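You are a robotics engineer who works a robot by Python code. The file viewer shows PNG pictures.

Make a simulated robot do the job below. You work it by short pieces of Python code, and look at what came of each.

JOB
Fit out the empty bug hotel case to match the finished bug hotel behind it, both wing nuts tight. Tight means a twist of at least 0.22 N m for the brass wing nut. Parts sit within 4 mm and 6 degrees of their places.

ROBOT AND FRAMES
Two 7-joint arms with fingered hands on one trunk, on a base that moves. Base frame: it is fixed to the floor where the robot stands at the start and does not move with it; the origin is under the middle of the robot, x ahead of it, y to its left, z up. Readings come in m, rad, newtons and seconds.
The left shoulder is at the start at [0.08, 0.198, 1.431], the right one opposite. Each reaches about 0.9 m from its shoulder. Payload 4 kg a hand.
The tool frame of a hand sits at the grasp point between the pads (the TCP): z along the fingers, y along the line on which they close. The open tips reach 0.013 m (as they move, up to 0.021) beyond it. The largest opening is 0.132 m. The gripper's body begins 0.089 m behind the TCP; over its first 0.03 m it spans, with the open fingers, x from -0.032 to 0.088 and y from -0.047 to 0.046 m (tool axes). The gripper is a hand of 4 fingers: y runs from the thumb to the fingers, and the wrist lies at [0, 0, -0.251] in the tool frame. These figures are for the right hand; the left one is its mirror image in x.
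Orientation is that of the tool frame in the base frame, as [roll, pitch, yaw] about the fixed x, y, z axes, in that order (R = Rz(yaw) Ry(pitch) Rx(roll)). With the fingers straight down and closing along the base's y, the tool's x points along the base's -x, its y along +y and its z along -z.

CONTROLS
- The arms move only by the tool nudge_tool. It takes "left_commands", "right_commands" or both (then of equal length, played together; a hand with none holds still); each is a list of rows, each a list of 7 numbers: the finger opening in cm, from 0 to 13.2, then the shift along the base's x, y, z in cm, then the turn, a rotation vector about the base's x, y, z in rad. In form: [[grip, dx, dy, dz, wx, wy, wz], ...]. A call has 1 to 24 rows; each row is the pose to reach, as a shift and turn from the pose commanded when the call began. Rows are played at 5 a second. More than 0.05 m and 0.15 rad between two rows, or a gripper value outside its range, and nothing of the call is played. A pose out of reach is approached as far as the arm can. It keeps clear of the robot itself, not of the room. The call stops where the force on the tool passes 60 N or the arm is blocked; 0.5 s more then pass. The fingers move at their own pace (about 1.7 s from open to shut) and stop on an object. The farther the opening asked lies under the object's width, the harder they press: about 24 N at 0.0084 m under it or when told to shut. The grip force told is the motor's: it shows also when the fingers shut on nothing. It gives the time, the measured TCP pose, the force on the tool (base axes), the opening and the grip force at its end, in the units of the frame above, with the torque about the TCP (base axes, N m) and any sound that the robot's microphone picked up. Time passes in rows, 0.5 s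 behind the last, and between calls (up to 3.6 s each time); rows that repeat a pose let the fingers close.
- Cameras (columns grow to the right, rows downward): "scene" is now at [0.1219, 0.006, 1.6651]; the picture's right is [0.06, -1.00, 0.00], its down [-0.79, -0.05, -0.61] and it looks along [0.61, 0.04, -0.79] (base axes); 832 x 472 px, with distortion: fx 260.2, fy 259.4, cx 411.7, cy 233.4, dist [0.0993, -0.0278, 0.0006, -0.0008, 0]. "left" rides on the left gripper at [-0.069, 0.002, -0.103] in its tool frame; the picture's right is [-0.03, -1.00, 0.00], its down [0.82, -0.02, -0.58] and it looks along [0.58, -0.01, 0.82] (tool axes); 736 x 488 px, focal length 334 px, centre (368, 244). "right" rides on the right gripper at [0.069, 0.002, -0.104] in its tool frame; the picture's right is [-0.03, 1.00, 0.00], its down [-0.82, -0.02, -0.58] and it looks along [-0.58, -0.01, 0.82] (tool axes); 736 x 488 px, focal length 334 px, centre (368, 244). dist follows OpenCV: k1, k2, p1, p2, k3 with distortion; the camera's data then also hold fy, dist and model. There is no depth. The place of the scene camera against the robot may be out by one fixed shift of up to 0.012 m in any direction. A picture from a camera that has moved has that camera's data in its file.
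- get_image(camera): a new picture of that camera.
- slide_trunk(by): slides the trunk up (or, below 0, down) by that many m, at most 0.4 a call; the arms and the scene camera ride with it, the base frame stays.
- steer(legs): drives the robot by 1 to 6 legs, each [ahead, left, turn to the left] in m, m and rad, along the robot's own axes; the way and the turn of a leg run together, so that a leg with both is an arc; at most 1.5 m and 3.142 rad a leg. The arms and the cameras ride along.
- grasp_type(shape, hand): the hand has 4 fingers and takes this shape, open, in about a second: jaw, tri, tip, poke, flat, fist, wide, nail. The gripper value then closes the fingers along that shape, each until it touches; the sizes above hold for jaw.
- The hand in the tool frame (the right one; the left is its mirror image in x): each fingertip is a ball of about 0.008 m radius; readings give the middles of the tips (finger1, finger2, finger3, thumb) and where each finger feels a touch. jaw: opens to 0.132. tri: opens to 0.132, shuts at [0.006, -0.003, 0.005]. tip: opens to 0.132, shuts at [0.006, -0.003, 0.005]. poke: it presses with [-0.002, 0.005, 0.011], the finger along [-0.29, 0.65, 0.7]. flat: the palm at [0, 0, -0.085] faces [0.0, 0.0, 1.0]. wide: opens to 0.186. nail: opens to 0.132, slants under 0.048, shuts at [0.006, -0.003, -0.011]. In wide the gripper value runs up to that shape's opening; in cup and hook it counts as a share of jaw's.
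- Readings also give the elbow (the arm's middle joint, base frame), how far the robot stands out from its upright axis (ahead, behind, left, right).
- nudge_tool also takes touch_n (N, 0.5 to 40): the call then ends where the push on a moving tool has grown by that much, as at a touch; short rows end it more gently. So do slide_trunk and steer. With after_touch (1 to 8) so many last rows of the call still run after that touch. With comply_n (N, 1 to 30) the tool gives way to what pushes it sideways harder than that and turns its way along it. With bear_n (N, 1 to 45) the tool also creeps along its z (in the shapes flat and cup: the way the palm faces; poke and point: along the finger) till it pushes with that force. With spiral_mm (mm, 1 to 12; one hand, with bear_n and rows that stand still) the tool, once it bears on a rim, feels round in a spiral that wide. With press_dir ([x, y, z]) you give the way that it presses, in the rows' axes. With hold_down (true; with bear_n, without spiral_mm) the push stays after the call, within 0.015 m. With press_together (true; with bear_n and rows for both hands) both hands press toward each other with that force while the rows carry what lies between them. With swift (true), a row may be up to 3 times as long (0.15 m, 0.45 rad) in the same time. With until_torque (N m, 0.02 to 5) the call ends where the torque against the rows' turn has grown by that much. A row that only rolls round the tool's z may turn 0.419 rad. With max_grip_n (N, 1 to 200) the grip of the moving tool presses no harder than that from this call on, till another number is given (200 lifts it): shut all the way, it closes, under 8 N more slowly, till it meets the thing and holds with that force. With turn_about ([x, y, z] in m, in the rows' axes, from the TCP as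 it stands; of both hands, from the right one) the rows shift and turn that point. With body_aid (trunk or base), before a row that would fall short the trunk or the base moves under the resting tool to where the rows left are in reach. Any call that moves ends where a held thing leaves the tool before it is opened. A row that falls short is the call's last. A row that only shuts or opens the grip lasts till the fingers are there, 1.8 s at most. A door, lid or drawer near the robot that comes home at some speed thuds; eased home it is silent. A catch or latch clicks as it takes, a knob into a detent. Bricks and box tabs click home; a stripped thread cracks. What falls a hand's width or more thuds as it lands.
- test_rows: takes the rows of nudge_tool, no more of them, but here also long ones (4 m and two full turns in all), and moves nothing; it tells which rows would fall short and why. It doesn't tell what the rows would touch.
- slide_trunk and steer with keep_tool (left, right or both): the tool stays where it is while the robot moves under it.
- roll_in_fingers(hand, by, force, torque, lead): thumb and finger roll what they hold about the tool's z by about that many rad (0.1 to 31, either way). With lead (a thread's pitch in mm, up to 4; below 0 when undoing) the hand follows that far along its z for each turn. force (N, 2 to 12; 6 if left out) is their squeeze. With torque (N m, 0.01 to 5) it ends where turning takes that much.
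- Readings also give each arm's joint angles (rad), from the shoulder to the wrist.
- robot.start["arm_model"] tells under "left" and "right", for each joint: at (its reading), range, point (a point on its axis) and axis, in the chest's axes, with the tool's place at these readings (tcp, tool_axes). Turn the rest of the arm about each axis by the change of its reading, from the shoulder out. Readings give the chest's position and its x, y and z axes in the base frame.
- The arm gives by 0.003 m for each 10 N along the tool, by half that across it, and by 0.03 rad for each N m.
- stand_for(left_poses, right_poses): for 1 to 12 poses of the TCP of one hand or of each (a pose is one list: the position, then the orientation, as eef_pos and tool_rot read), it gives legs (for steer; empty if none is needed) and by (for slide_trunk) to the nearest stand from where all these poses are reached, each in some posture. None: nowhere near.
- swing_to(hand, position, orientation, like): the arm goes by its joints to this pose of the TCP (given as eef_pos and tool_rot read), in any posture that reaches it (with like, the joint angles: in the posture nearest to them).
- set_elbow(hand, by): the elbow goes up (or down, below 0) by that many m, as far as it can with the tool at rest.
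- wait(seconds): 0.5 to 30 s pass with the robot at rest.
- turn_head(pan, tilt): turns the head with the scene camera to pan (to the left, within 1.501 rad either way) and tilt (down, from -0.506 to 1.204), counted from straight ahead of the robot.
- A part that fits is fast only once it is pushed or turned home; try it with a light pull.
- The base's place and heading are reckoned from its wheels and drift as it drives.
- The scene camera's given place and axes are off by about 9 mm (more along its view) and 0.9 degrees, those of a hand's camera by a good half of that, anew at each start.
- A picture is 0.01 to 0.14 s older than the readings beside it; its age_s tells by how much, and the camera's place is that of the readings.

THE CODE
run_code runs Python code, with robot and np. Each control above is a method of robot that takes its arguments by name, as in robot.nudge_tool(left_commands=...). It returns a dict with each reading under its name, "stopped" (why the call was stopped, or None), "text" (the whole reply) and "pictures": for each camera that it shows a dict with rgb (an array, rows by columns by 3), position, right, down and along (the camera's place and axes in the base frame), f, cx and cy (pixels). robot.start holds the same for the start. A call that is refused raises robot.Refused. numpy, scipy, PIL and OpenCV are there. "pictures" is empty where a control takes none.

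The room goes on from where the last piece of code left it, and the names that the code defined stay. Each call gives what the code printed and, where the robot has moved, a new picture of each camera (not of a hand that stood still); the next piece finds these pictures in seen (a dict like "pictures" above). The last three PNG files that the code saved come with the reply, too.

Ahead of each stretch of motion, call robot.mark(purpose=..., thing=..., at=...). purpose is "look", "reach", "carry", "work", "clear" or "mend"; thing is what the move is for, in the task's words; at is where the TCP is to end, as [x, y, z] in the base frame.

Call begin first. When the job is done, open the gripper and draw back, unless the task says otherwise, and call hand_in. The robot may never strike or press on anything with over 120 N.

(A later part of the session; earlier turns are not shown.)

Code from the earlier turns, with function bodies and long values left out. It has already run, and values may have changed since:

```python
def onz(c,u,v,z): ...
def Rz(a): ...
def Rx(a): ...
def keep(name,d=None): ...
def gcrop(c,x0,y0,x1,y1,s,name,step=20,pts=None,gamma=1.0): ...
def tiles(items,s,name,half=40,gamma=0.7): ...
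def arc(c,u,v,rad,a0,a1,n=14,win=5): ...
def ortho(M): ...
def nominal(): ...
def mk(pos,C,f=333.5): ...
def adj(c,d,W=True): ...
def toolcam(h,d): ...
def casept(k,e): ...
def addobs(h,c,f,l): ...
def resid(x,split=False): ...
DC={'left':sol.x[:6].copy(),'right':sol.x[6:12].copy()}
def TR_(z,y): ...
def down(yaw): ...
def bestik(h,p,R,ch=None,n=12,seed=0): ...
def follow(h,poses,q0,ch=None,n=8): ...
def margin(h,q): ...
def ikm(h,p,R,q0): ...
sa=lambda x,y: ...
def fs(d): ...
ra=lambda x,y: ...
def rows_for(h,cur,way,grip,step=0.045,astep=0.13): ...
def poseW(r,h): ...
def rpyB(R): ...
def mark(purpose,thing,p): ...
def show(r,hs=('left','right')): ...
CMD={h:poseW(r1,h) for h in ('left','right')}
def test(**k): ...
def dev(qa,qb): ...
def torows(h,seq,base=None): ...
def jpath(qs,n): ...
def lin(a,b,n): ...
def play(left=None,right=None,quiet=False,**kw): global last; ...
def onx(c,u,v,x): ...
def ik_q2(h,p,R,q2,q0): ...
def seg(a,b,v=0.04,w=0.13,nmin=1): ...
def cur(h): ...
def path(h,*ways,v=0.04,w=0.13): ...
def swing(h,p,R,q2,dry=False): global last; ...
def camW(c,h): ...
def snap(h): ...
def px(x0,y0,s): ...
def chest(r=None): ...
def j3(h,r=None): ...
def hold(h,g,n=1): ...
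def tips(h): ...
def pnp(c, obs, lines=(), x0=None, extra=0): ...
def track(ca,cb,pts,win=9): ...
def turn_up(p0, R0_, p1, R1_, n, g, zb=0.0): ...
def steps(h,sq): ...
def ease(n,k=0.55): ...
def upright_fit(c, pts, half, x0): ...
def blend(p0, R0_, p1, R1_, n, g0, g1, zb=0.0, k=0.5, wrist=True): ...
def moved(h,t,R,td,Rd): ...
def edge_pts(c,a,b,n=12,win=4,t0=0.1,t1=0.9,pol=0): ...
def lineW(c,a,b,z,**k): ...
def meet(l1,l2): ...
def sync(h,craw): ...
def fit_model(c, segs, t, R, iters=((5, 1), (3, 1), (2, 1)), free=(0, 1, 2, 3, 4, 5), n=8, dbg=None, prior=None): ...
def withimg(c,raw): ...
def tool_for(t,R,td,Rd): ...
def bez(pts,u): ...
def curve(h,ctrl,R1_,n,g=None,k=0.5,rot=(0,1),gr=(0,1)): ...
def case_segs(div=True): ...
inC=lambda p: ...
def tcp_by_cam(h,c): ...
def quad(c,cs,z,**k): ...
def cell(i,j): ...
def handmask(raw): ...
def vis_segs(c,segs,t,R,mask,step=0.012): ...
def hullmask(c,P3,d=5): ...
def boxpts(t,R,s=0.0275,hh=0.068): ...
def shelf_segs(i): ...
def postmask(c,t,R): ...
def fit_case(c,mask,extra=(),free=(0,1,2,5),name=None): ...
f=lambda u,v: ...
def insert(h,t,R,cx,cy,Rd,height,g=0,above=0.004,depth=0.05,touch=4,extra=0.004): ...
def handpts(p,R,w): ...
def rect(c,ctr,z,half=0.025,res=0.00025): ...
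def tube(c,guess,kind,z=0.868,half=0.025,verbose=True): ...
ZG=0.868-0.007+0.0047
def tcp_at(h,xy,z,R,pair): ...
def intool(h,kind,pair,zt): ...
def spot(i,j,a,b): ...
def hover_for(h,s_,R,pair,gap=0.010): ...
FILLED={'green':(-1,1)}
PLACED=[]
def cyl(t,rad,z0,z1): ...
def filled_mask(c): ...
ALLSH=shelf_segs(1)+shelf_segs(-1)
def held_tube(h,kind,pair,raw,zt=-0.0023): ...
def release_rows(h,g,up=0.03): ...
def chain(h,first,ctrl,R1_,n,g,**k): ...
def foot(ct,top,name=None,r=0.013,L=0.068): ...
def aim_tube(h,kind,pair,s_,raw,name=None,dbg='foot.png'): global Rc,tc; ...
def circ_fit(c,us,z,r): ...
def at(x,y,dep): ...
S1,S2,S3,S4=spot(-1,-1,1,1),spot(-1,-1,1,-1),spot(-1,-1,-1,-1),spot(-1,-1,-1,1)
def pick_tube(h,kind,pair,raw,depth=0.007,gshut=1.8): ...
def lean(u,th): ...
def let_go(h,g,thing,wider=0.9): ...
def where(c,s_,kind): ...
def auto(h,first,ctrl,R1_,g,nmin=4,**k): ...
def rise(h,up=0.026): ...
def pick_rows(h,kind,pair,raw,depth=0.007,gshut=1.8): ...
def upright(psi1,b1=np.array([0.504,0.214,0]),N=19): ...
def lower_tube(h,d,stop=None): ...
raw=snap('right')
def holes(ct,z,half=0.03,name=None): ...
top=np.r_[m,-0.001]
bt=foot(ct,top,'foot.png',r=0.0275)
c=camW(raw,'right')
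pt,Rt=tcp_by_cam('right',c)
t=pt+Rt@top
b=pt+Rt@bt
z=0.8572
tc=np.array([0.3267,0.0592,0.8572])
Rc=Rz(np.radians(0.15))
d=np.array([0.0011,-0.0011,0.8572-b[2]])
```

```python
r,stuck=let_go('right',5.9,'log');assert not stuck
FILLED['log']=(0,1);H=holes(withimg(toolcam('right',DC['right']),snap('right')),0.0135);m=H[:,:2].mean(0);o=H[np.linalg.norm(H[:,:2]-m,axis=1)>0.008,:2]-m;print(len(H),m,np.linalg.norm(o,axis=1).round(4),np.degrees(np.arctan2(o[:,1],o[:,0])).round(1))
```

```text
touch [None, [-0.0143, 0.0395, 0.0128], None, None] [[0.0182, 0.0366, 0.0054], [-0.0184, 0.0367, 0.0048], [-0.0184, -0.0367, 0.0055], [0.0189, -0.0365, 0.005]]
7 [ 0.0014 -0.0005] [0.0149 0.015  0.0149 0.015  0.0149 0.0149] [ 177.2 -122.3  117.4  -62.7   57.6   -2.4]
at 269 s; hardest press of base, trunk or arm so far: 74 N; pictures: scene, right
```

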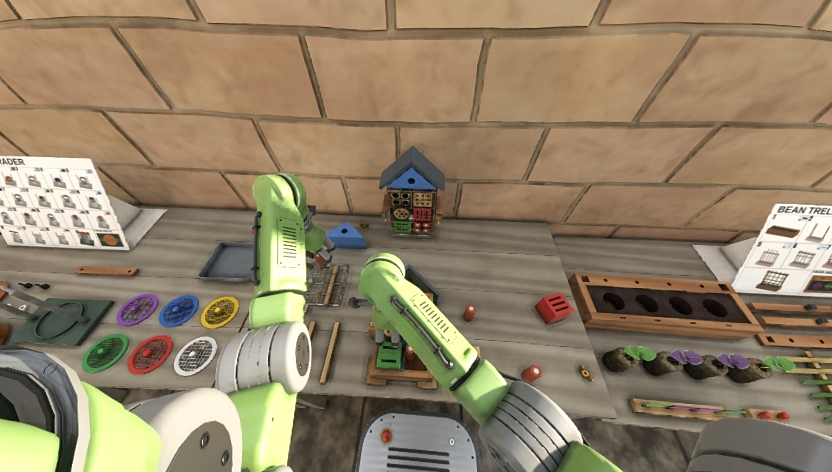

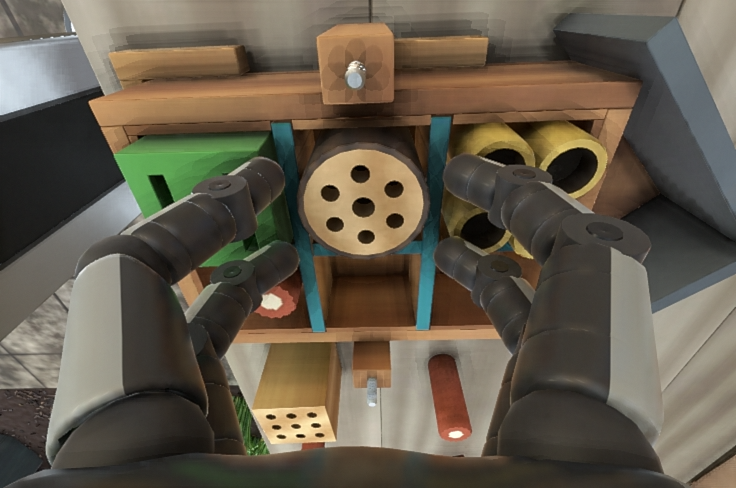

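```python
p0,R=CMD['right'];mark('clear','log',p0+[0,0,0.035]);r=play(right=[(p0+[0,0,0.012],R,5.9),(p0+[0,0,0.026],R,5.9),(p0+[0,0,0.035],R,5.9)],quiet=True)
mark('reach','red stem',[0.39,-0.14,0.895]);Rl=CMD['left'][1];Rr=CMD['right'][1]
r=robot.steer(legs=[[-0.15,0,0]],keep_tool='right');last=r;show(r,['left','right'])
for h in ('left','right'): CMD[h]=poseW(r,h)
c=camW(snap('right'),'right');print(tcp_by_cam('right',c)[0])
```

```text
t 273.8 stopped: None chest [-0.1718  0.0041  1.3524]
  left [0.3221 0.3099 0.9554] z [-0.005 -0.002 -1.   ] y [-0.002  1.    -0.002] w 0.0187 gf 2.1 F [-0.6 -0.  -0.1] T [ 0.02 -0.01  0.01] q [ 0.26 -0.26  1.44  0.67  2.27  2.35 -2.7 ]
  right [0.3291 0.089  0.924 ] z [-0.006 -0.005 -1.   ] y [ 1.    -0.006 -0.006] w 0.0589 gf 0.0 F [0.7 0.5 0.2] T [-0.01 -0.02  0.  ] q [-0.6   0.2   1.05  0.46  0.73 -2.12  1.33]
  > left_touch: [[-0.0195, 0.0154, 0.0054], -, -, [-0.018, -0.0112, 0.0061]]
  > hardest press of base, trunk or arm so far: 74 N
  > stops so far: 2
[0.3296 0.09   0.9228]
at 274 s; hardest press of base, trunk or arm so far: 74 N; pictures: scene, right, left
```

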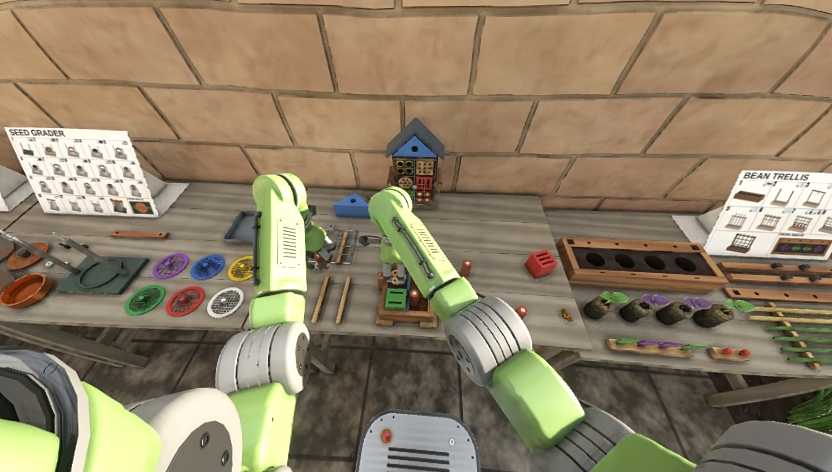

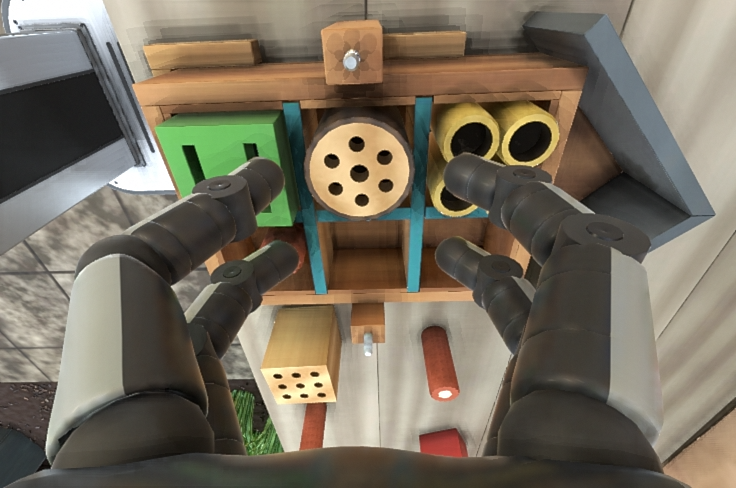

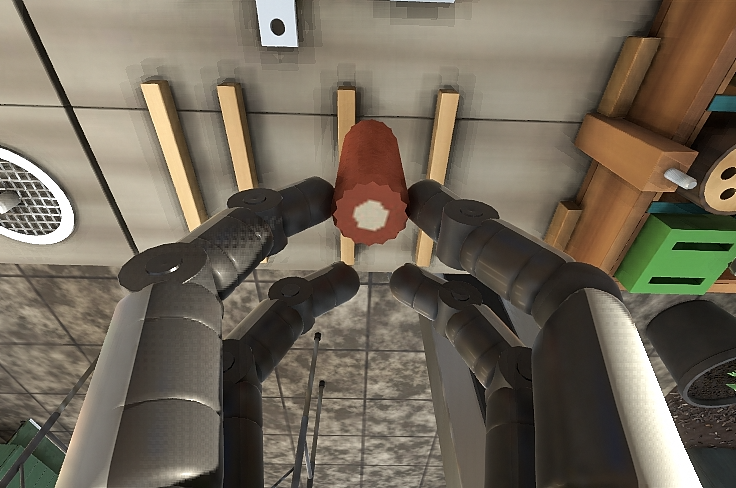

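```python
keep('B');c=camW(seen['right'],'right');print('log',onz(c,360,172,0.8752));r3=tube(c,onz(c,446,394,0.868),'r')
print([tube(c,tc[:2]+s_,'y',z=0.8752,half=0.018,verbose=False)[:2]-s_ for s_ in PLACED[:2]])
R1=down(np.radians(-102));p1=tcp_at('right',r3,ZG+0.029,R1,'cam');p0=CMD['right'][0]
sq=auto('right',[],[p0+[0.02,-0.08,0.003],p1+[0,0.03,0.035],p1],R1,3.6)
mark('reach','red stem',p1);r=play(right=sq)
```

```text
log [0.3268 0.0925 0.8752]
  tube [ 0.3911 -0.1208  0.868 ] blob d 0.0119
[array([0.3268, 0.0574]), array([0.3288, 0.0592])]
  right off mm [-0.9  0.9 -0.4] mrad [ 3.9 -5.5 -0.4]
t 276.2 stopped: None chest [-0.1725  0.0022  1.3506]
  right [ 0.386  -0.1374  0.8943] z [ 0.006  0.004 -1.   ] y [ 0.978 -0.208  0.005] w 0.0365 gf 0.1 F [-0.8  0.   0.7] T [0.02 0.04 0.02] q [-0.12  0.05  1.08  0.57  0.72 -2.09  1.04]
  > left_touch: [[-0.0199, 0.0154, 0.0051], -, -, [-0.018, -0.0121, 0.0058]]
  > right joints allow a turn about the tool's z of: [2.094, -4.189]
  > hardest press of base, trunk or arm so far: 74 N
  > stops so far: 2
at 276 s; hardest press of base, trunk or arm so far: 74 N; pictures: scene, right
```

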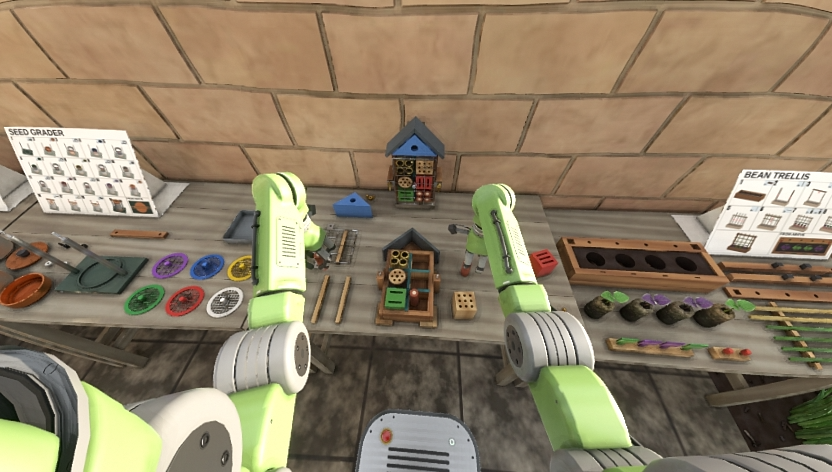

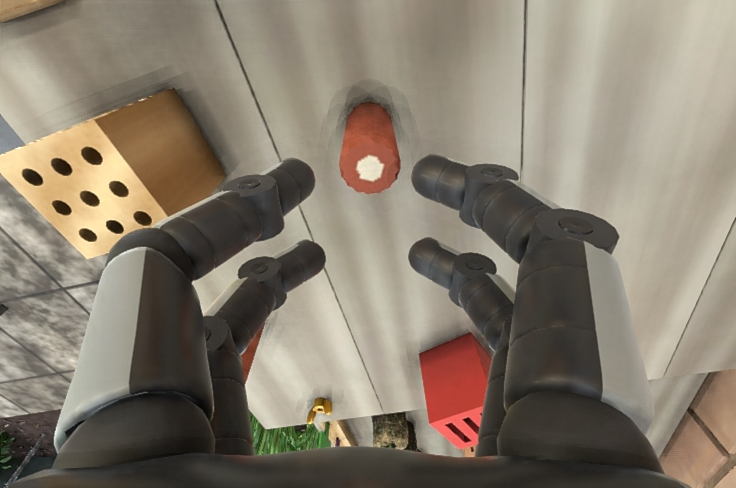

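```python
sq=pick_rows('right','r','cam',seen['right']);mark('reach','red stem',sq[-1][0]);r=play(right=sq,max_grip_n=10)
t=r.get('right_touch');assert t and t[0] is not None and t[3] is not None
Rr=Rc@down(np.radians(-102));pr=hover_for('right',S2,Rr,'cam',0.022);q0=CMD['right'][0]
sr=auto('right',[],[q0+[0,0,0.08],q0+[-0.02,0,0.125],[0.28,-0.11,0.975],pr+[0,-0.02,0.015],pr],Rr,1.8,nmin=11)
for s_ in sr: print((s_[0]+s_[1]@[0.018,0,0.066]).round(3),end=' ')
test(right=sr)
```

```text
tube [0.0127 0.0025 0.0274] blob d 0.0113
  offset [-5.3  2.  27.4]
  right off mm [-1.3  2.1  1. ] mrad [ 3.9 -5.5  0.6]
t 278.5 stopped: None chest [-0.1724  0.0022  1.3506]
  right [ 0.3864 -0.1418  0.866 ] z [ 0.006  0.004 -1.   ] y [ 0.978 -0.207  0.005] w 0.0215 gf 9.7 F [ 0.  -0.2  0.3] T [0.04 0.01 0.  ] q [-0.11  0.07  1.    0.58  0.66 -2.    0.98]
  > left_mean force: [0.11, -0.1, -0.21]
  > left_touch: [[-0.0194, 0.0155, 0.0053], -, -, [-0.0178, -0.0117, 0.0067]]
  > right_mean force: [0.01, 0.12, 0.23]
  > right_touch: [[0.0176, 0.0142, 0.0051], -, -, [0.0177, -0.0122, 0.0049]]
  > right joints allow a turn about the tool's z of: [2.094, -4.014]
  > hardest press of base, trunk or arm so far: 74 N
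  > stops so far: 2
[ 0.391 -0.126  0.82 ] [ 0.388 -0.126  0.843] [ 0.38  -0.123  0.866] [ 0.365 -0.117  0.886] [ 0.342 -0.103  0.899] [ 0.317 -0.081  0.903] [ 0.296 -0.054  0.9  ] [ 0.283 -0.028  0.894] [ 0.277 -0.009  0.888] [0.275 0.004 0.883] [0.275 0.011 0.879] every row is in reach
right fingertips at the last pose, as now bent (base frame): [[0.673, 0.157, 0.941], [0.663, 0.12, 0.945], [0.65, 0.119, 0.945], [0.636, 0.154, 0.94]]
--
at 278 s; hardest press of base, trunk or arm so far: 74 N; pictures: scene, right
```

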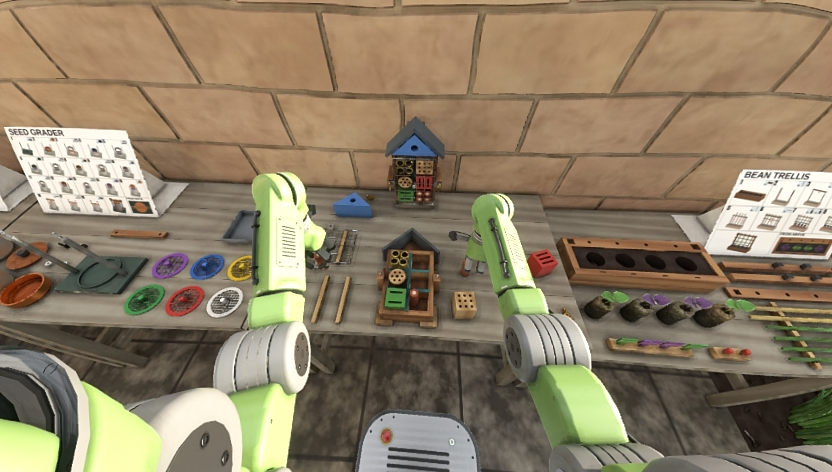

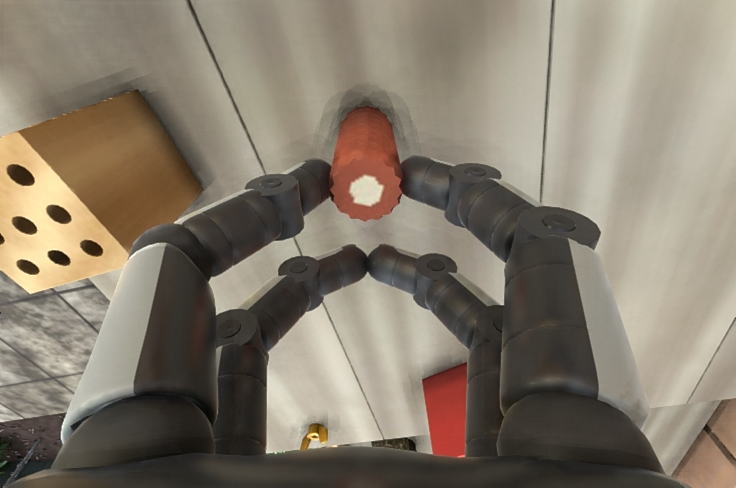

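```python
mark('carry','red stem',pr-[0,0,0.072]);r=play(right=sr)
d=aim_tube('right','r','cam',S2,snap('right'),name='fit.png',dbg=None);where(camW(snap('right'),'right'),S1,'r')
```

```text
right off mm [ 1.8 -0.2  1. ] mrad [ 0.2 -3.7 -2. ]
t 281.9 stopped: None chest [-0.1737  0.0042  1.3485]
  right [ 0.2731 -0.0063  0.9459] z [ 0.004  0.    -1.   ] y [ 0.978 -0.207  0.004] w 0.0187 gf 2.7 F [ 0.4 -0.1 -0.4] T [-0.02 -0.03  0.01] q [-0.48 -0.37  1.54  0.65  0.83 -2.28  1.51]
  > left_touch: [[-0.0187, 0.0154, 0.0041], -, -, [-0.0183, -0.0123, 0.0059]]
  > right_touch: [[0.0173, 0.0143, 0.0054], -, -, [0.0177, -0.0123, 0.0055]]
  > right joints allow a turn about the tool's z of: [1.571, -4.887]
  > hardest press of base, trunk or arm so far: 74 N
  > stops so far: 2
  tube [ 0.0172  0.001  -0.0023] blob d 0.0113
  foot lean mm [0.1 0.6] inliers 19
  fit: 112/120 inliers, rms 0.30, shift mm [-1.  -1.5 -0.8] deg [0.   0.   0.05]
  case [0.3257 0.0577 0.8564] 0.2
  to go (mm) [ -2.6  -1.9 -22.7]  top to go [-1.8 -1.7]
  spot [-51.3 -18.3] off mm [ 0.9 -1.2]
at 282 s; hardest press of base, trunk or arm so far: 74 N; pictures: scene, right, fit.png
```

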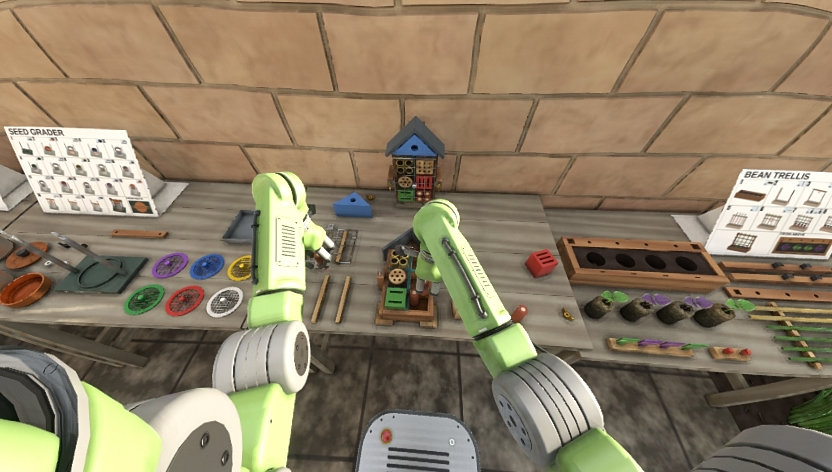

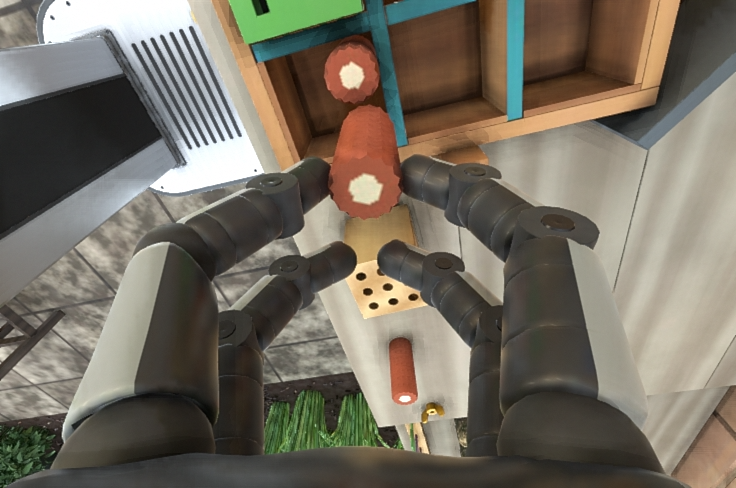

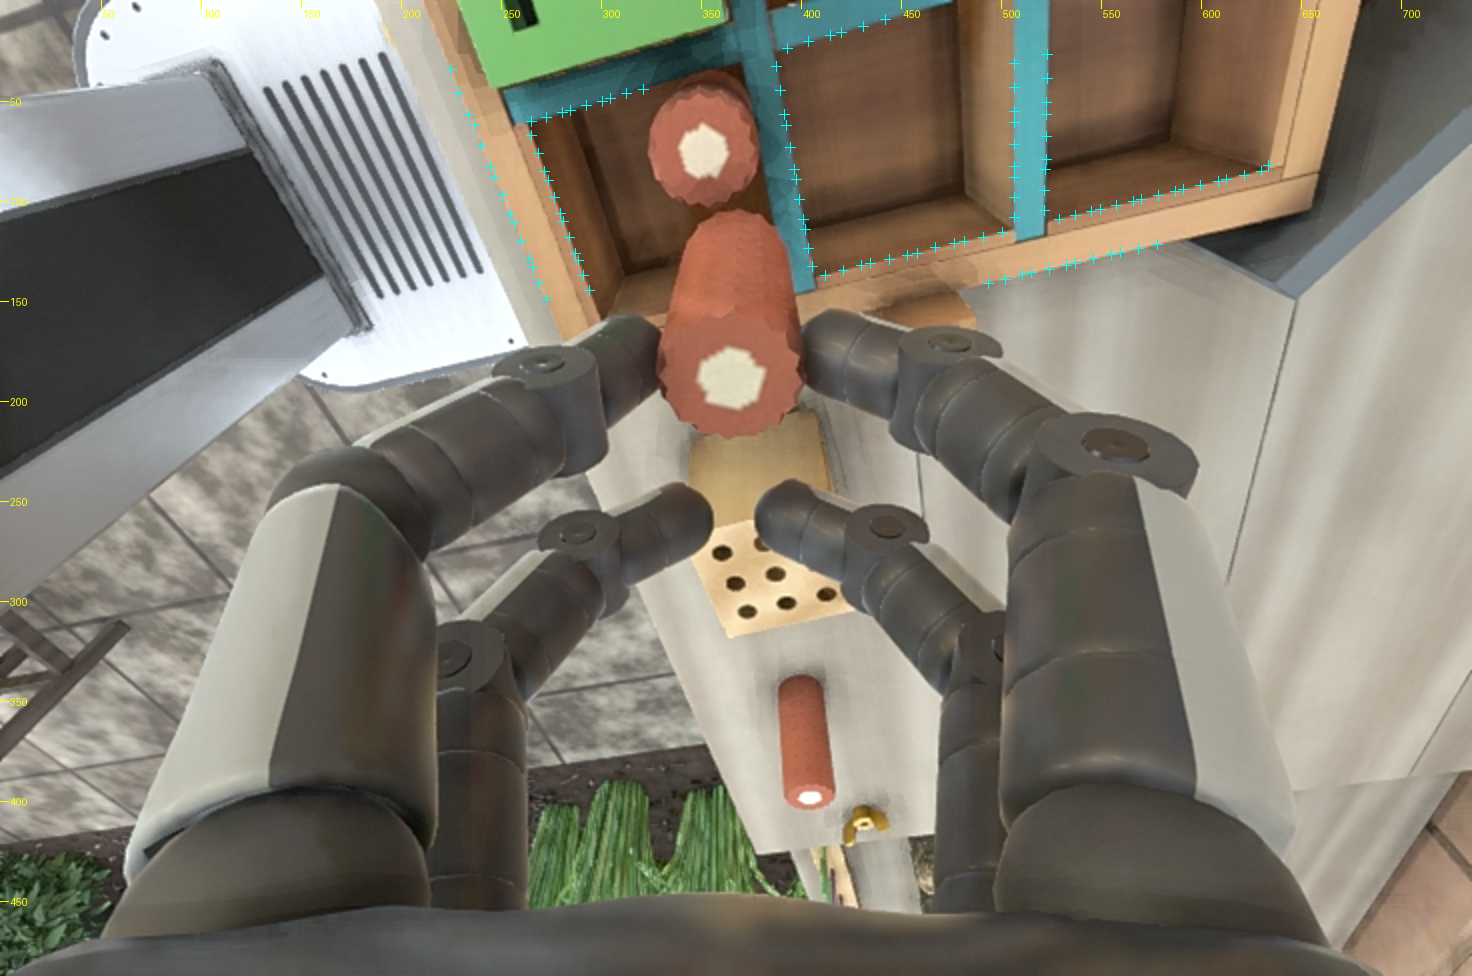

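```python
keep('S2_hover');r4=tube(camW(seen['right'],'right'),onz(camW(seen['right'],'right'),404,398,0.868),'r');d[:2]=[-0.0029,-0.0014];lower_tube('right',d)
```

```text
tube [ 0.2503 -0.259   0.868 ] blob d 0.0120
  right off mm [ 0.5 -0.   4.3] mrad [ 2.2 -4.1 -2. ]
t 286.0 stopped: stopped in row 11 (right hand): the force on the tool changed by as much as was asked; the commanded pose now lies on the row's line, as far along as the tool got chest [-0.1735  0.0043  1.3485]
  right [ 0.2689 -0.0076  0.873 ] z [ 0.004  0.002 -1.   ] y [ 0.978 -0.207  0.004] w 0.0185 gf 2.5 F [-0.3 -0.1  0.5] T [-0.01  0.    0.  ] q [-0.48 -0.36  1.35  0.68  0.7  -2.06  1.38]
  > left_touch: [[-0.0188, 0.0151, 0.0056], -, -, [-0.0169, -0.0125, 0.006]]
  > right_touch: [[0.0184, 0.0143, 0.0054], -, -, [0.0181, -0.0114, 0.0058]]
  > right joints allow a turn about the tool's z of: [1.745, -4.712]
  > hardest press of base, trunk or arm so far: 74 N
  > stops so far: 2
  > stopped in row 11 (right hand): the force on the tool changed by as much as was asked; the commanded pose now lies on the row's line, as far along as the tool got
  under the rim by 49.2 mm
at 286 s; hardest press of base, trunk or arm so far: 74 N; pictures: scene, right
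```

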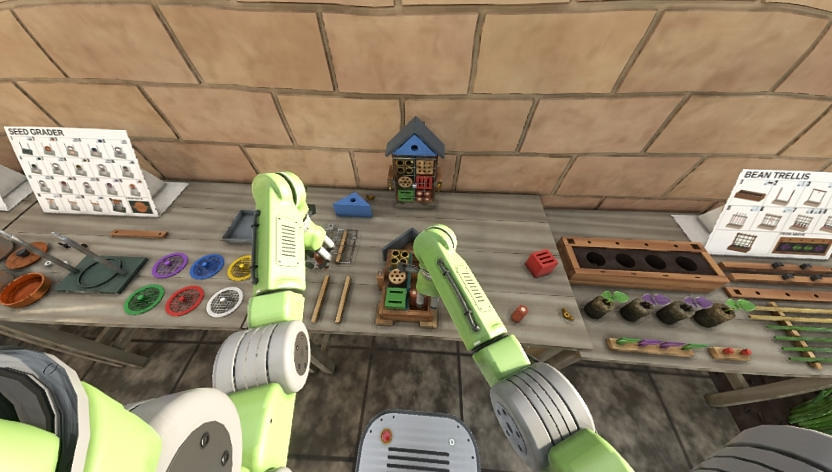

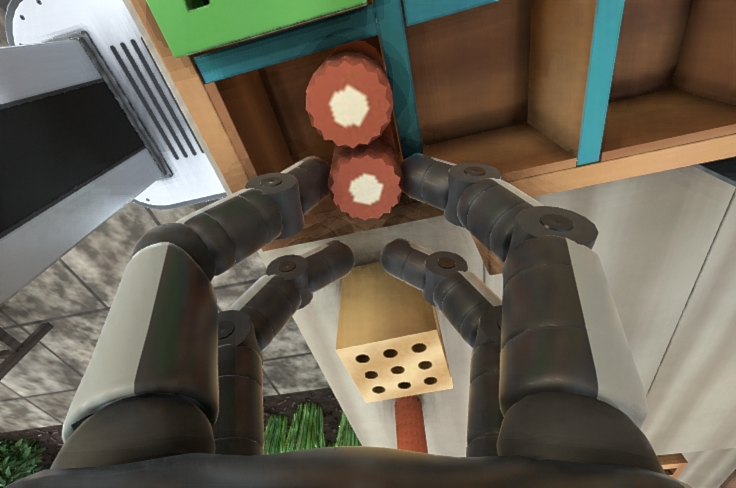

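```python
r,stuck=let_go('right',3.5,'red stem');assert not stuck
PLACED.append(S2);c=camW(snap('right'),'right');where(c,S1,'r');where(c,S2,'r')
R1=down(np.radians(-112));p1=tcp_at('right',(0.2505,-0.2625),ZG+0.029,R1,'cam');first=rise('right',0.024);p=first[-1][0]
sq=auto('right',first,[p+[0,-0.005,0.02],p+[0.005,-0.12,0.012],p1+[0.015,0.05,0.02],p1],R1,3.5,k=0.3)
mark('reach','red stem',p1);r=play(right=sq);print(j3('right'))
```

```text
touch None [[0.0184, 0.0253, 0.0063], [-0.0176, 0.0245, 0.0054], [-0.018, -0.0259, 0.0047], [0.0188, -0.0253, 0.0044]]
  spot [-51.3 -18.3] off mm [ 1.3 -2.4]
  spot [-51.3 -47.7] off mm [-0.7 -1.4]
  right off mm [ 0.4  0.1 -1.5] mrad [ 3.1 -3.  -3.8]
t 291.0 stopped: None chest [-0.1744  0.0022  1.3458]
  right [ 0.2437 -0.2789  0.8932] z [ 0.003  0.003 -1.   ] y [ 0.926 -0.378  0.002] w 0.0355 gf 0.1 F [-0.4  0.7 -0.3] T [-0.05  0.02  0.  ] q [ 0.24 -0.67  1.48  0.96  0.78 -2.19  0.92]
  > left_touch: [[-0.018, 0.0157, 0.0054], -, -, [-0.0176, -0.0123, 0.0062]]
  > right joints allow a turn about the tool's z of: [0.873, -4.363]
  > hardest press of base, trunk or arm so far: 74 N
  > stops so far: 2
[-0.023  -0.1731 -0.1313]
at 291 s; hardest press of base, trunk or arm so far: 74 N; pictures: scene, right
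```

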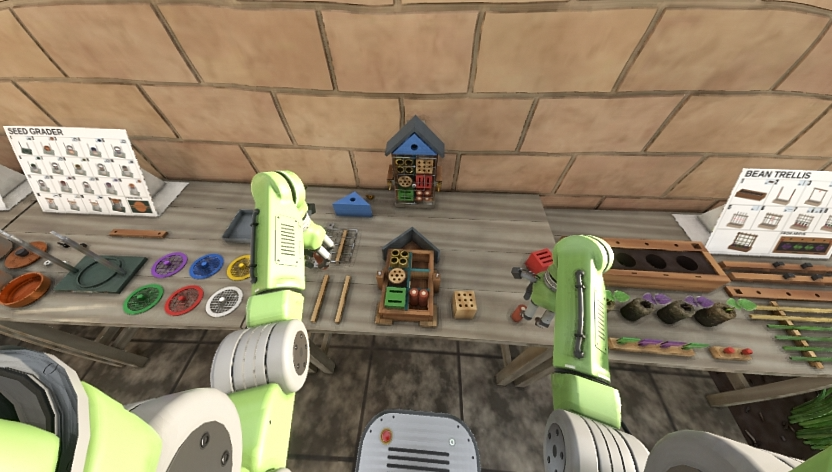

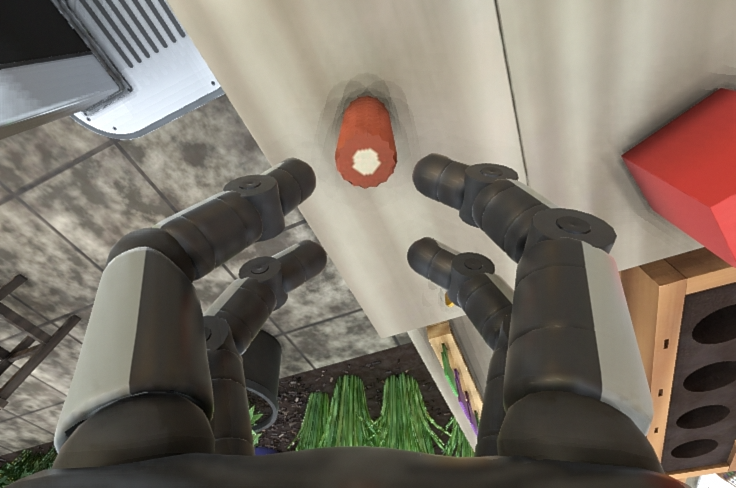

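```python
sq=pick_rows('right','r','cam',seen['right']);mark('reach','red stem',sq[-1][0]);r=play(right=sq,max_grip_n=10)
t=r.get('right_touch');assert t and t[0] is not None and t[3] is not None
Rr=Rc@down(np.radians(-160));pr=hover_for('right',S3,Rr,'cam',0.021);q0=CMD['right'][0]
sr=auto('right',[],[q0+[0.01,0,0.045],q0+[0.075,0.02,0.10],[0.31,-0.13,0.965],pr+[0.01,-0.04,0.01],pr],Rr,1.8,nmin=13,rot=(0.2,1))
for s_ in sr: print((s_[0]+s_[1]@[0.018,0,0.066]).round(3),end=' ')
test(right=sr)
```

```text
tube [0.0161 0.0009 0.0266] blob d 0.0113
  offset [-1.9  0.4 26.6]
  right off mm [-0.4  0.2 -0.1] mrad [ 3.1 -3.  -3.8]
t 293.5 stopped: None chest [-0.1744  0.0022  1.3459]
  right [ 0.2426 -0.2807  0.8657] z [ 0.003  0.003 -1.   ] y [ 0.926 -0.378  0.002] w 0.0192 gf 6.9 F [-0.1 -0.2  0.2] T [0.02 0.02 0.  ] q [ 0.24 -0.64  1.39  0.95  0.72 -2.1   0.85]
  > left_mean force: [-0.22, -0.38, 0.07]
  > left_touch: [[-0.0191, 0.0156, 0.0052], -, -, [-0.0182, -0.0119, 0.0058]]
  > right_mean force: [0.2, -0.13, 0.16]
  > right_touch: [[0.0176, 0.0125, 0.0044], -, -, [0.0191, -0.0133, 0.0048]]
  > right joints allow a turn about the tool's z of: [1.92, -4.189]
  > hardest press of base, trunk or arm so far: 74 N
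  > stops so far: 2
[ 0.253 -0.264  0.811] [ 0.259 -0.261  0.823] [ 0.268 -0.255  0.838] [ 0.28  -0.243  0.854] [ 0.292 -0.22   0.869] [ 0.299 -0.187  0.881] [ 0.298 -0.145  0.888] [ 0.289 -0.102  0.89 ] [ 0.276 -0.064  0.888] [ 0.264 -0.034  0.885] [ 0.254 -0.014  0.882] [0.248 0.    0.88 ] [0.245 0.01  0.877] every row is in reach
right fingertips at the last pose, as now bent (base frame): [[0.635, 0.131, 0.938], [0.599, 0.119, 0.942], [0.591, 0.13, 0.942], [0.613, 0.161, 0.938]]
--
at 293 s; hardest press of base, trunk or arm so far: 74 N; pictures: scene, right
```

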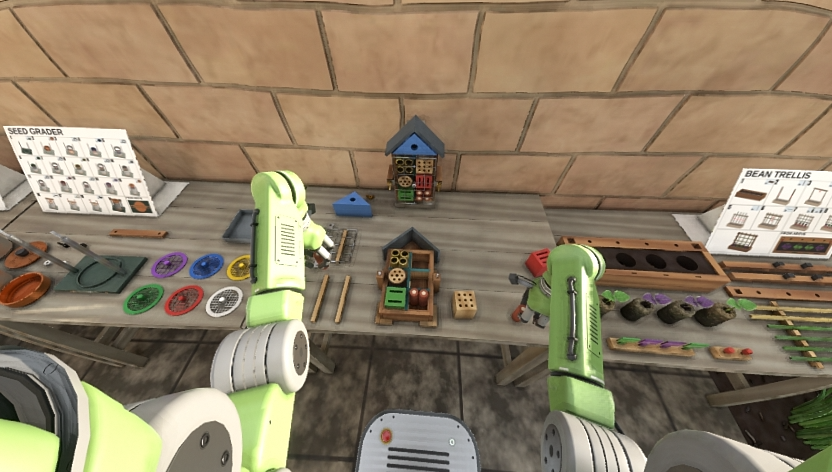

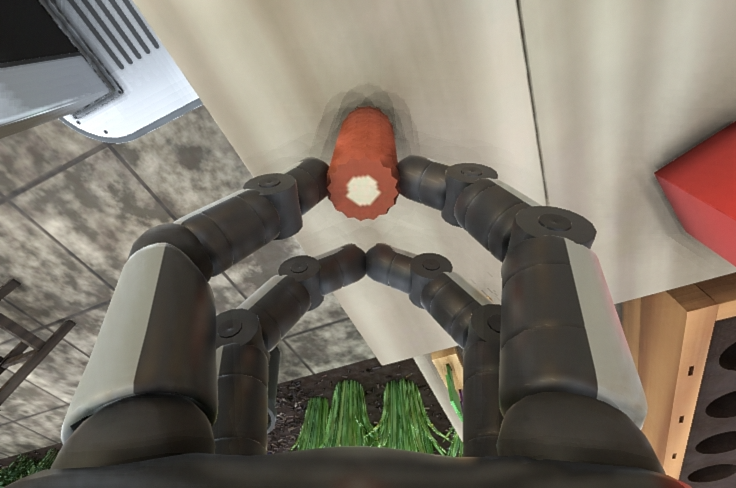

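```python
mark('carry','red stem',pr-[0,0,0.072]);r=play(right=sr);print(j3('right'))
d=aim_tube('right','r','cam',S3,snap('right'),name='fit.png',dbg=None);c=camW(snap('right'),'right')
for s_ in (S1,S2):
    try: where(c,s_,'r')
    except Exception as ex: print(ex)
```

```text
right off mm [-2.3  0.8  0.2] mrad [ 1.  -3.9  0.5]
t 296.7 stopped: None chest [-0.1741  0.0031  1.3453]
  right [0.2258 0.0047 0.9433] z [ 0.004  0.001 -1.   ] y [ 0.346 -0.938  0.   ] w 0.0197 gf 5.1 F [0.2 0.1 0. ] T [ 0.01 -0.01  0.03] q [-0.56 -0.59  1.68  0.71  0.81 -2.25  2.58]
  > left_touch: [[-0.0187, 0.0155, 0.0049], -, -, [-0.0186, -0.0119, 0.0061]]
  > right_touch: [[0.0181, 0.0126, 0.0054], -, -, [0.0189, -0.0127, 0.0043]]
  > right joints allow a turn about the tool's z of: [0.349, -5.934]
  > hardest press of base, trunk or arm so far: 74 N
  > stops so far: 2
[ 0.     -0.2473 -0.1398]
  tube [ 0.017   0.0003 -0.0023] blob d 0.0113
  foot lean mm [ 0.1 -0. ] inliers 13
  fit: 57/57 inliers, rms 0.32, shift mm [ 0.6 -1.4  2.1] deg [ 0.    0.   -0.27]
  case [0.3264 0.0563 0.8585] -0.07
  to go (mm) [  2.6  -1.8 -19.9]  top to go [ 2.8 -1.6]
  spot [-51.3 -18.3] off mm [ 0.7 -1.4]
  spot [-51.3 -47.7] off mm [-1.1 -0. ]
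at 297 s; hardest press of base, trunk or arm so far: 74 N; pictures: scene, right, fit.png
```

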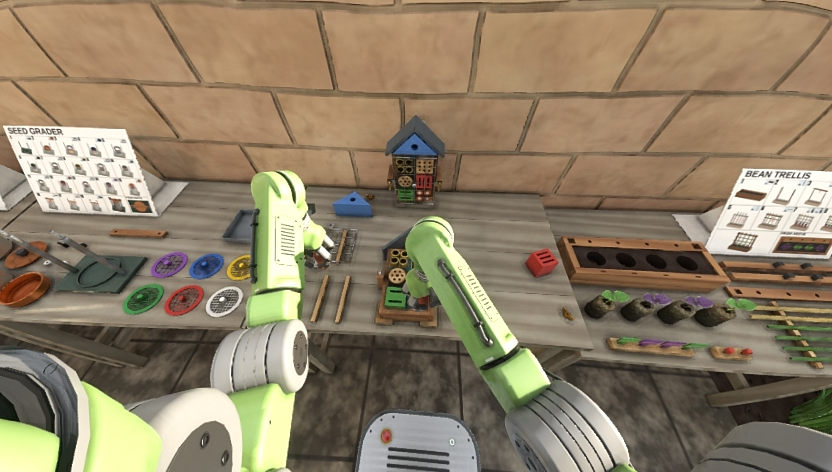

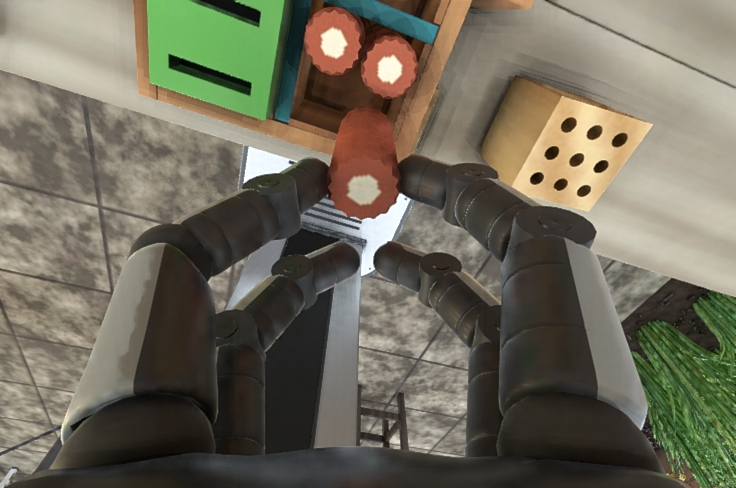

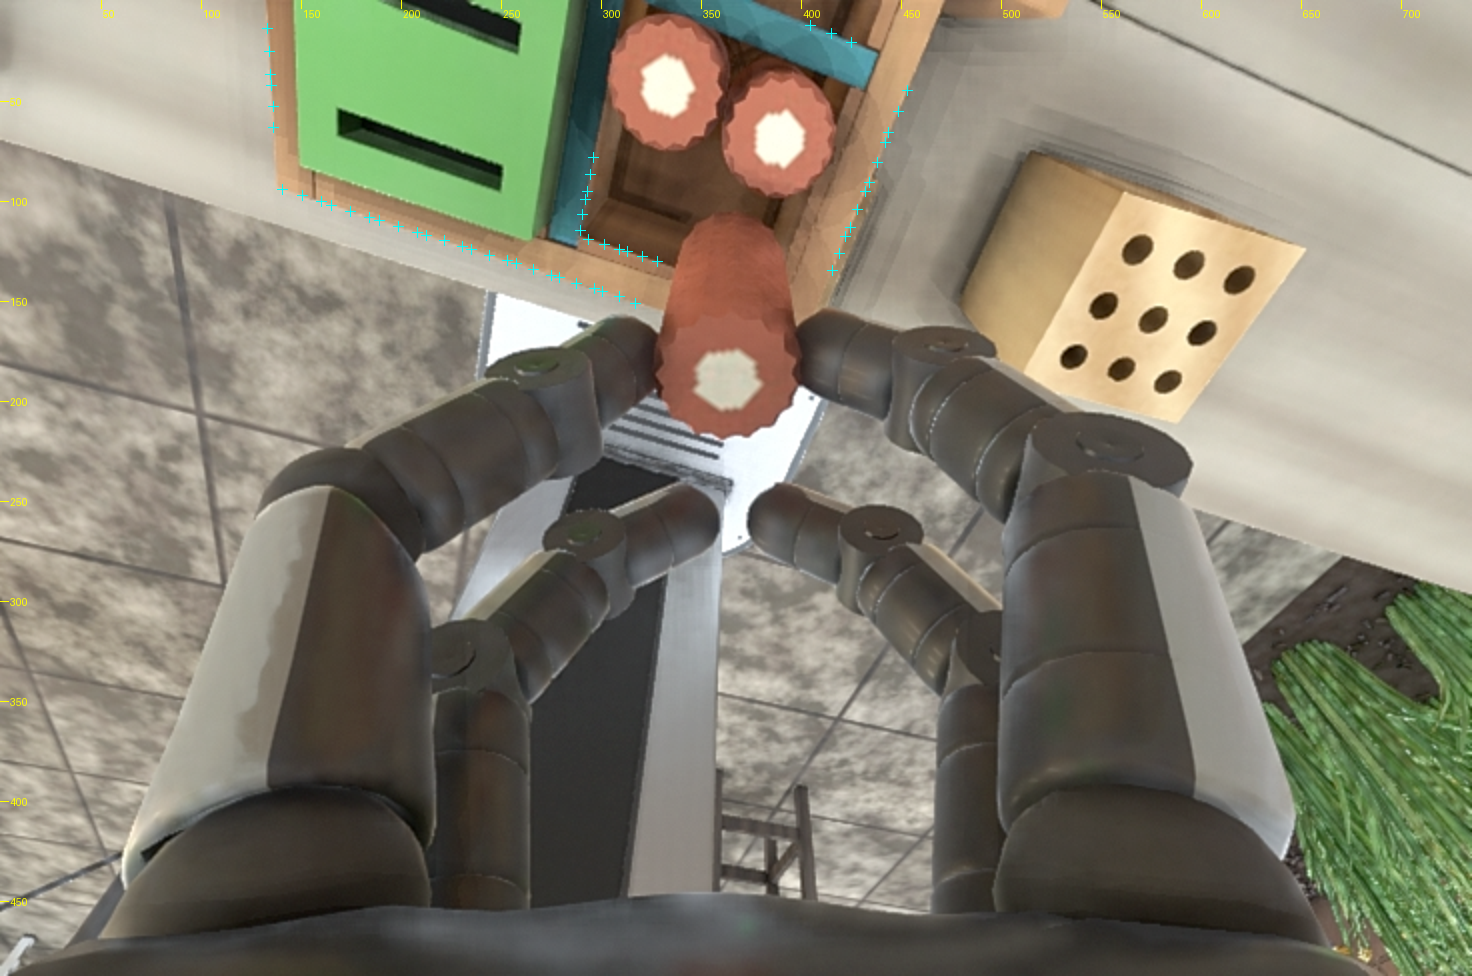

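```python
keep('S3_hover');P=np.array([onz(c,*u,0.868) for u in [(562,96),(652,124),(590,210),(513,186)]]);print(P.round(4),P.mean(0));e=(P[0]-P[3])+(P[1]-P[2]);print(np.degrees(np.arctan2(e[1],e[0])));WOOD=P.mean(0)
d[:2]=[0.0028,-0.0013];lower_tube('right',d)
```

```text
[[ 0.2898 -0.0813  0.868 ]
 [ 0.2933 -0.1362  0.868 ]
 [ 0.2388 -0.1405  0.868 ]
 [ 0.2377 -0.0854  0.868 ]] [ 0.2649 -0.1108  0.868 ]
4.523159375816389
  right off mm [-0.7  1.5  4.1] mrad [-0.1 -4.3 -1.5]
t 300.6 stopped: stopped in row 10 (right hand): the force on the tool changed by as much as was asked; the commanded pose now lies on the row's line, as far along as the tool got chest [-0.1742  0.0041  1.3431]
  right [0.2303 0.0042 0.8738] z [ 0.004 -0.    -1.   ] y [ 0.344 -0.939  0.002] w 0.0193 gf 6.8 F [-0.3  0.7  2.2] T [-0.   -0.07  0.  ] q [-0.55 -0.52  1.46  0.74  0.7  -2.06  2.46]
  > left_touch: [[-0.0187, 0.0151, 0.0051], -, -, [-0.0177, -0.0123, 0.006]]
  > right_touch: [[0.0184, 0.0127, 0.0044], -, -, [0.0194, -0.013, 0.0046]]
  > right joints allow a turn about the tool's z of: [0.524, -5.934]
  > hardest press of base, trunk or arm so far: 74 N
  > stops so far: 2
  > stopped in row 10 (right hand): the force on the tool changed by as much as was asked; the commanded pose now lies on the row's line, as far along as the tool got
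  under the rim by 49.4 mm
at 301 s; hardest press of base, trunk or arm so far: 74 N; pictures: scene, right
```

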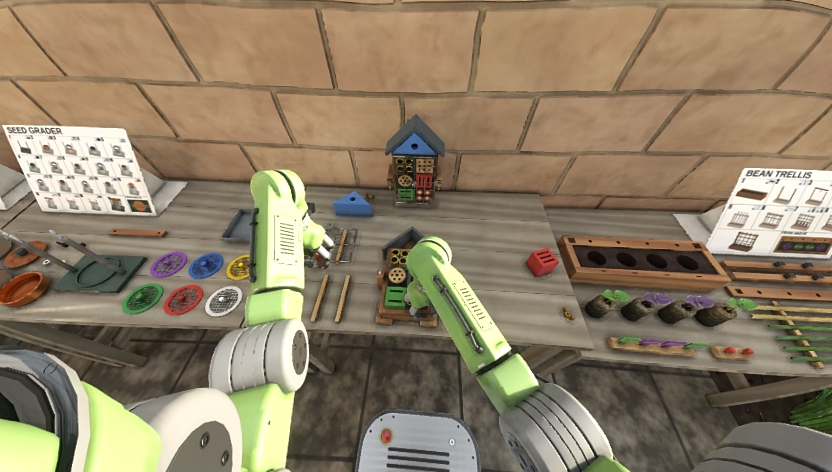

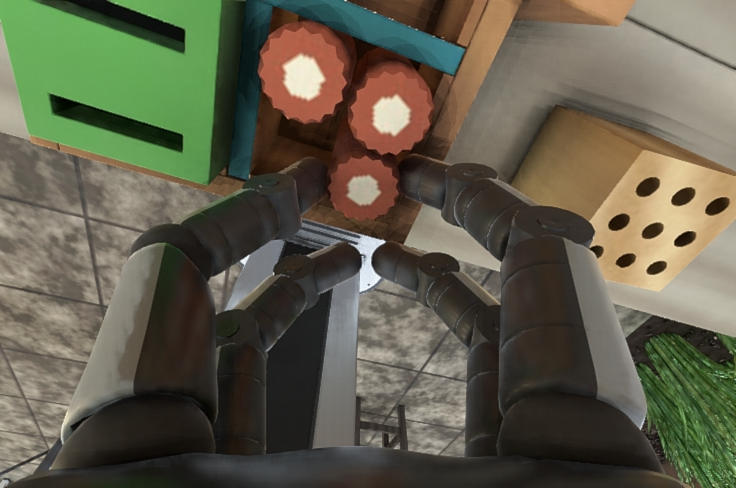

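```python
r,stuck=let_go('right',3.4,'red stem');assert not stuck
PLACED.append(S3);c=camW(snap('right'),'right');[where(c,s_,'r') for s_ in (S1,S2,S3)]
R1=down(np.radians(-86.3));p1=np.r_[WOOD[:2],ZG+0.031];first=rise('right',0.024);p=first[-1][0]
sq=auto('right',first,[p+[0.003,-0.003,0.018],p1+[0,0.02,0.02],p1],R1,7.0,k=0.3,gr=(0.45,0.4501))
mark('reach','drilled block',p1);r=play(right=sq);print(j3('right'))
H=holes(withimg(toolcam('right',DC['right']),snap('right')),0.028,half=0.035,name='a.png');print(H.round(4))
```

```text
touch None [[0.0184, 0.0251, 0.0048], [-0.0183, 0.0251, 0.0051], [-0.0177, -0.0245, 0.0047], [0.0181, -0.0247, 0.0055]]
  spot [-51.3 -18.3] off mm [ 0.6 -0.6]
  spot [-51.3 -47.7] off mm [-1.2  0.9]
  spot [-80.7 -47.7] off mm [1.1 1.4]
  right off mm [-0.5 -0.5 -0.4] mrad [ 5.   0.9 -1.4]
t 305.3 stopped: None chest [-0.1732  0.0032  1.3396]
  right [ 0.2644 -0.1113  0.8963] z [-0.001  0.005 -1.   ] y [ 0.998  0.063 -0.001] w 0.0696 gf 0.0 F [ 0.2 -0.4  0.3] T [-0.02 -0.02  0.04] q [-0.23 -0.52  1.34  1.    0.84 -2.3   1.  ]
  > left_touch: [[-0.0195, 0.0151, 0.0051], -, -, [-0.0171, -0.0119, 0.0059]]
  > right joints allow a turn about the tool's z of: [2.094, -4.363]
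  > hardest press of base, trunk or arm so far: 74 N
  > stops so far: 2
[-0.0023 -0.2168 -0.1458]
[[-0.014  -0.0158  0.0077]
 [-0.014   0.0002  0.0077]
 [-0.0138  0.016   0.0079]
 [ 0.0019 -0.0158  0.0079]
 [ 0.002  -0.      0.0078]
 [ 0.0021  0.0159  0.0078]
 [ 0.0177 -0.016   0.0078]
 [ 0.0179 -0.0002  0.008 ]
 [ 0.0181  0.0158  0.0079]]
at 305 s; hardest press of base, trunk or arm so far: 74 N; pictures: scene, right, a.png
```

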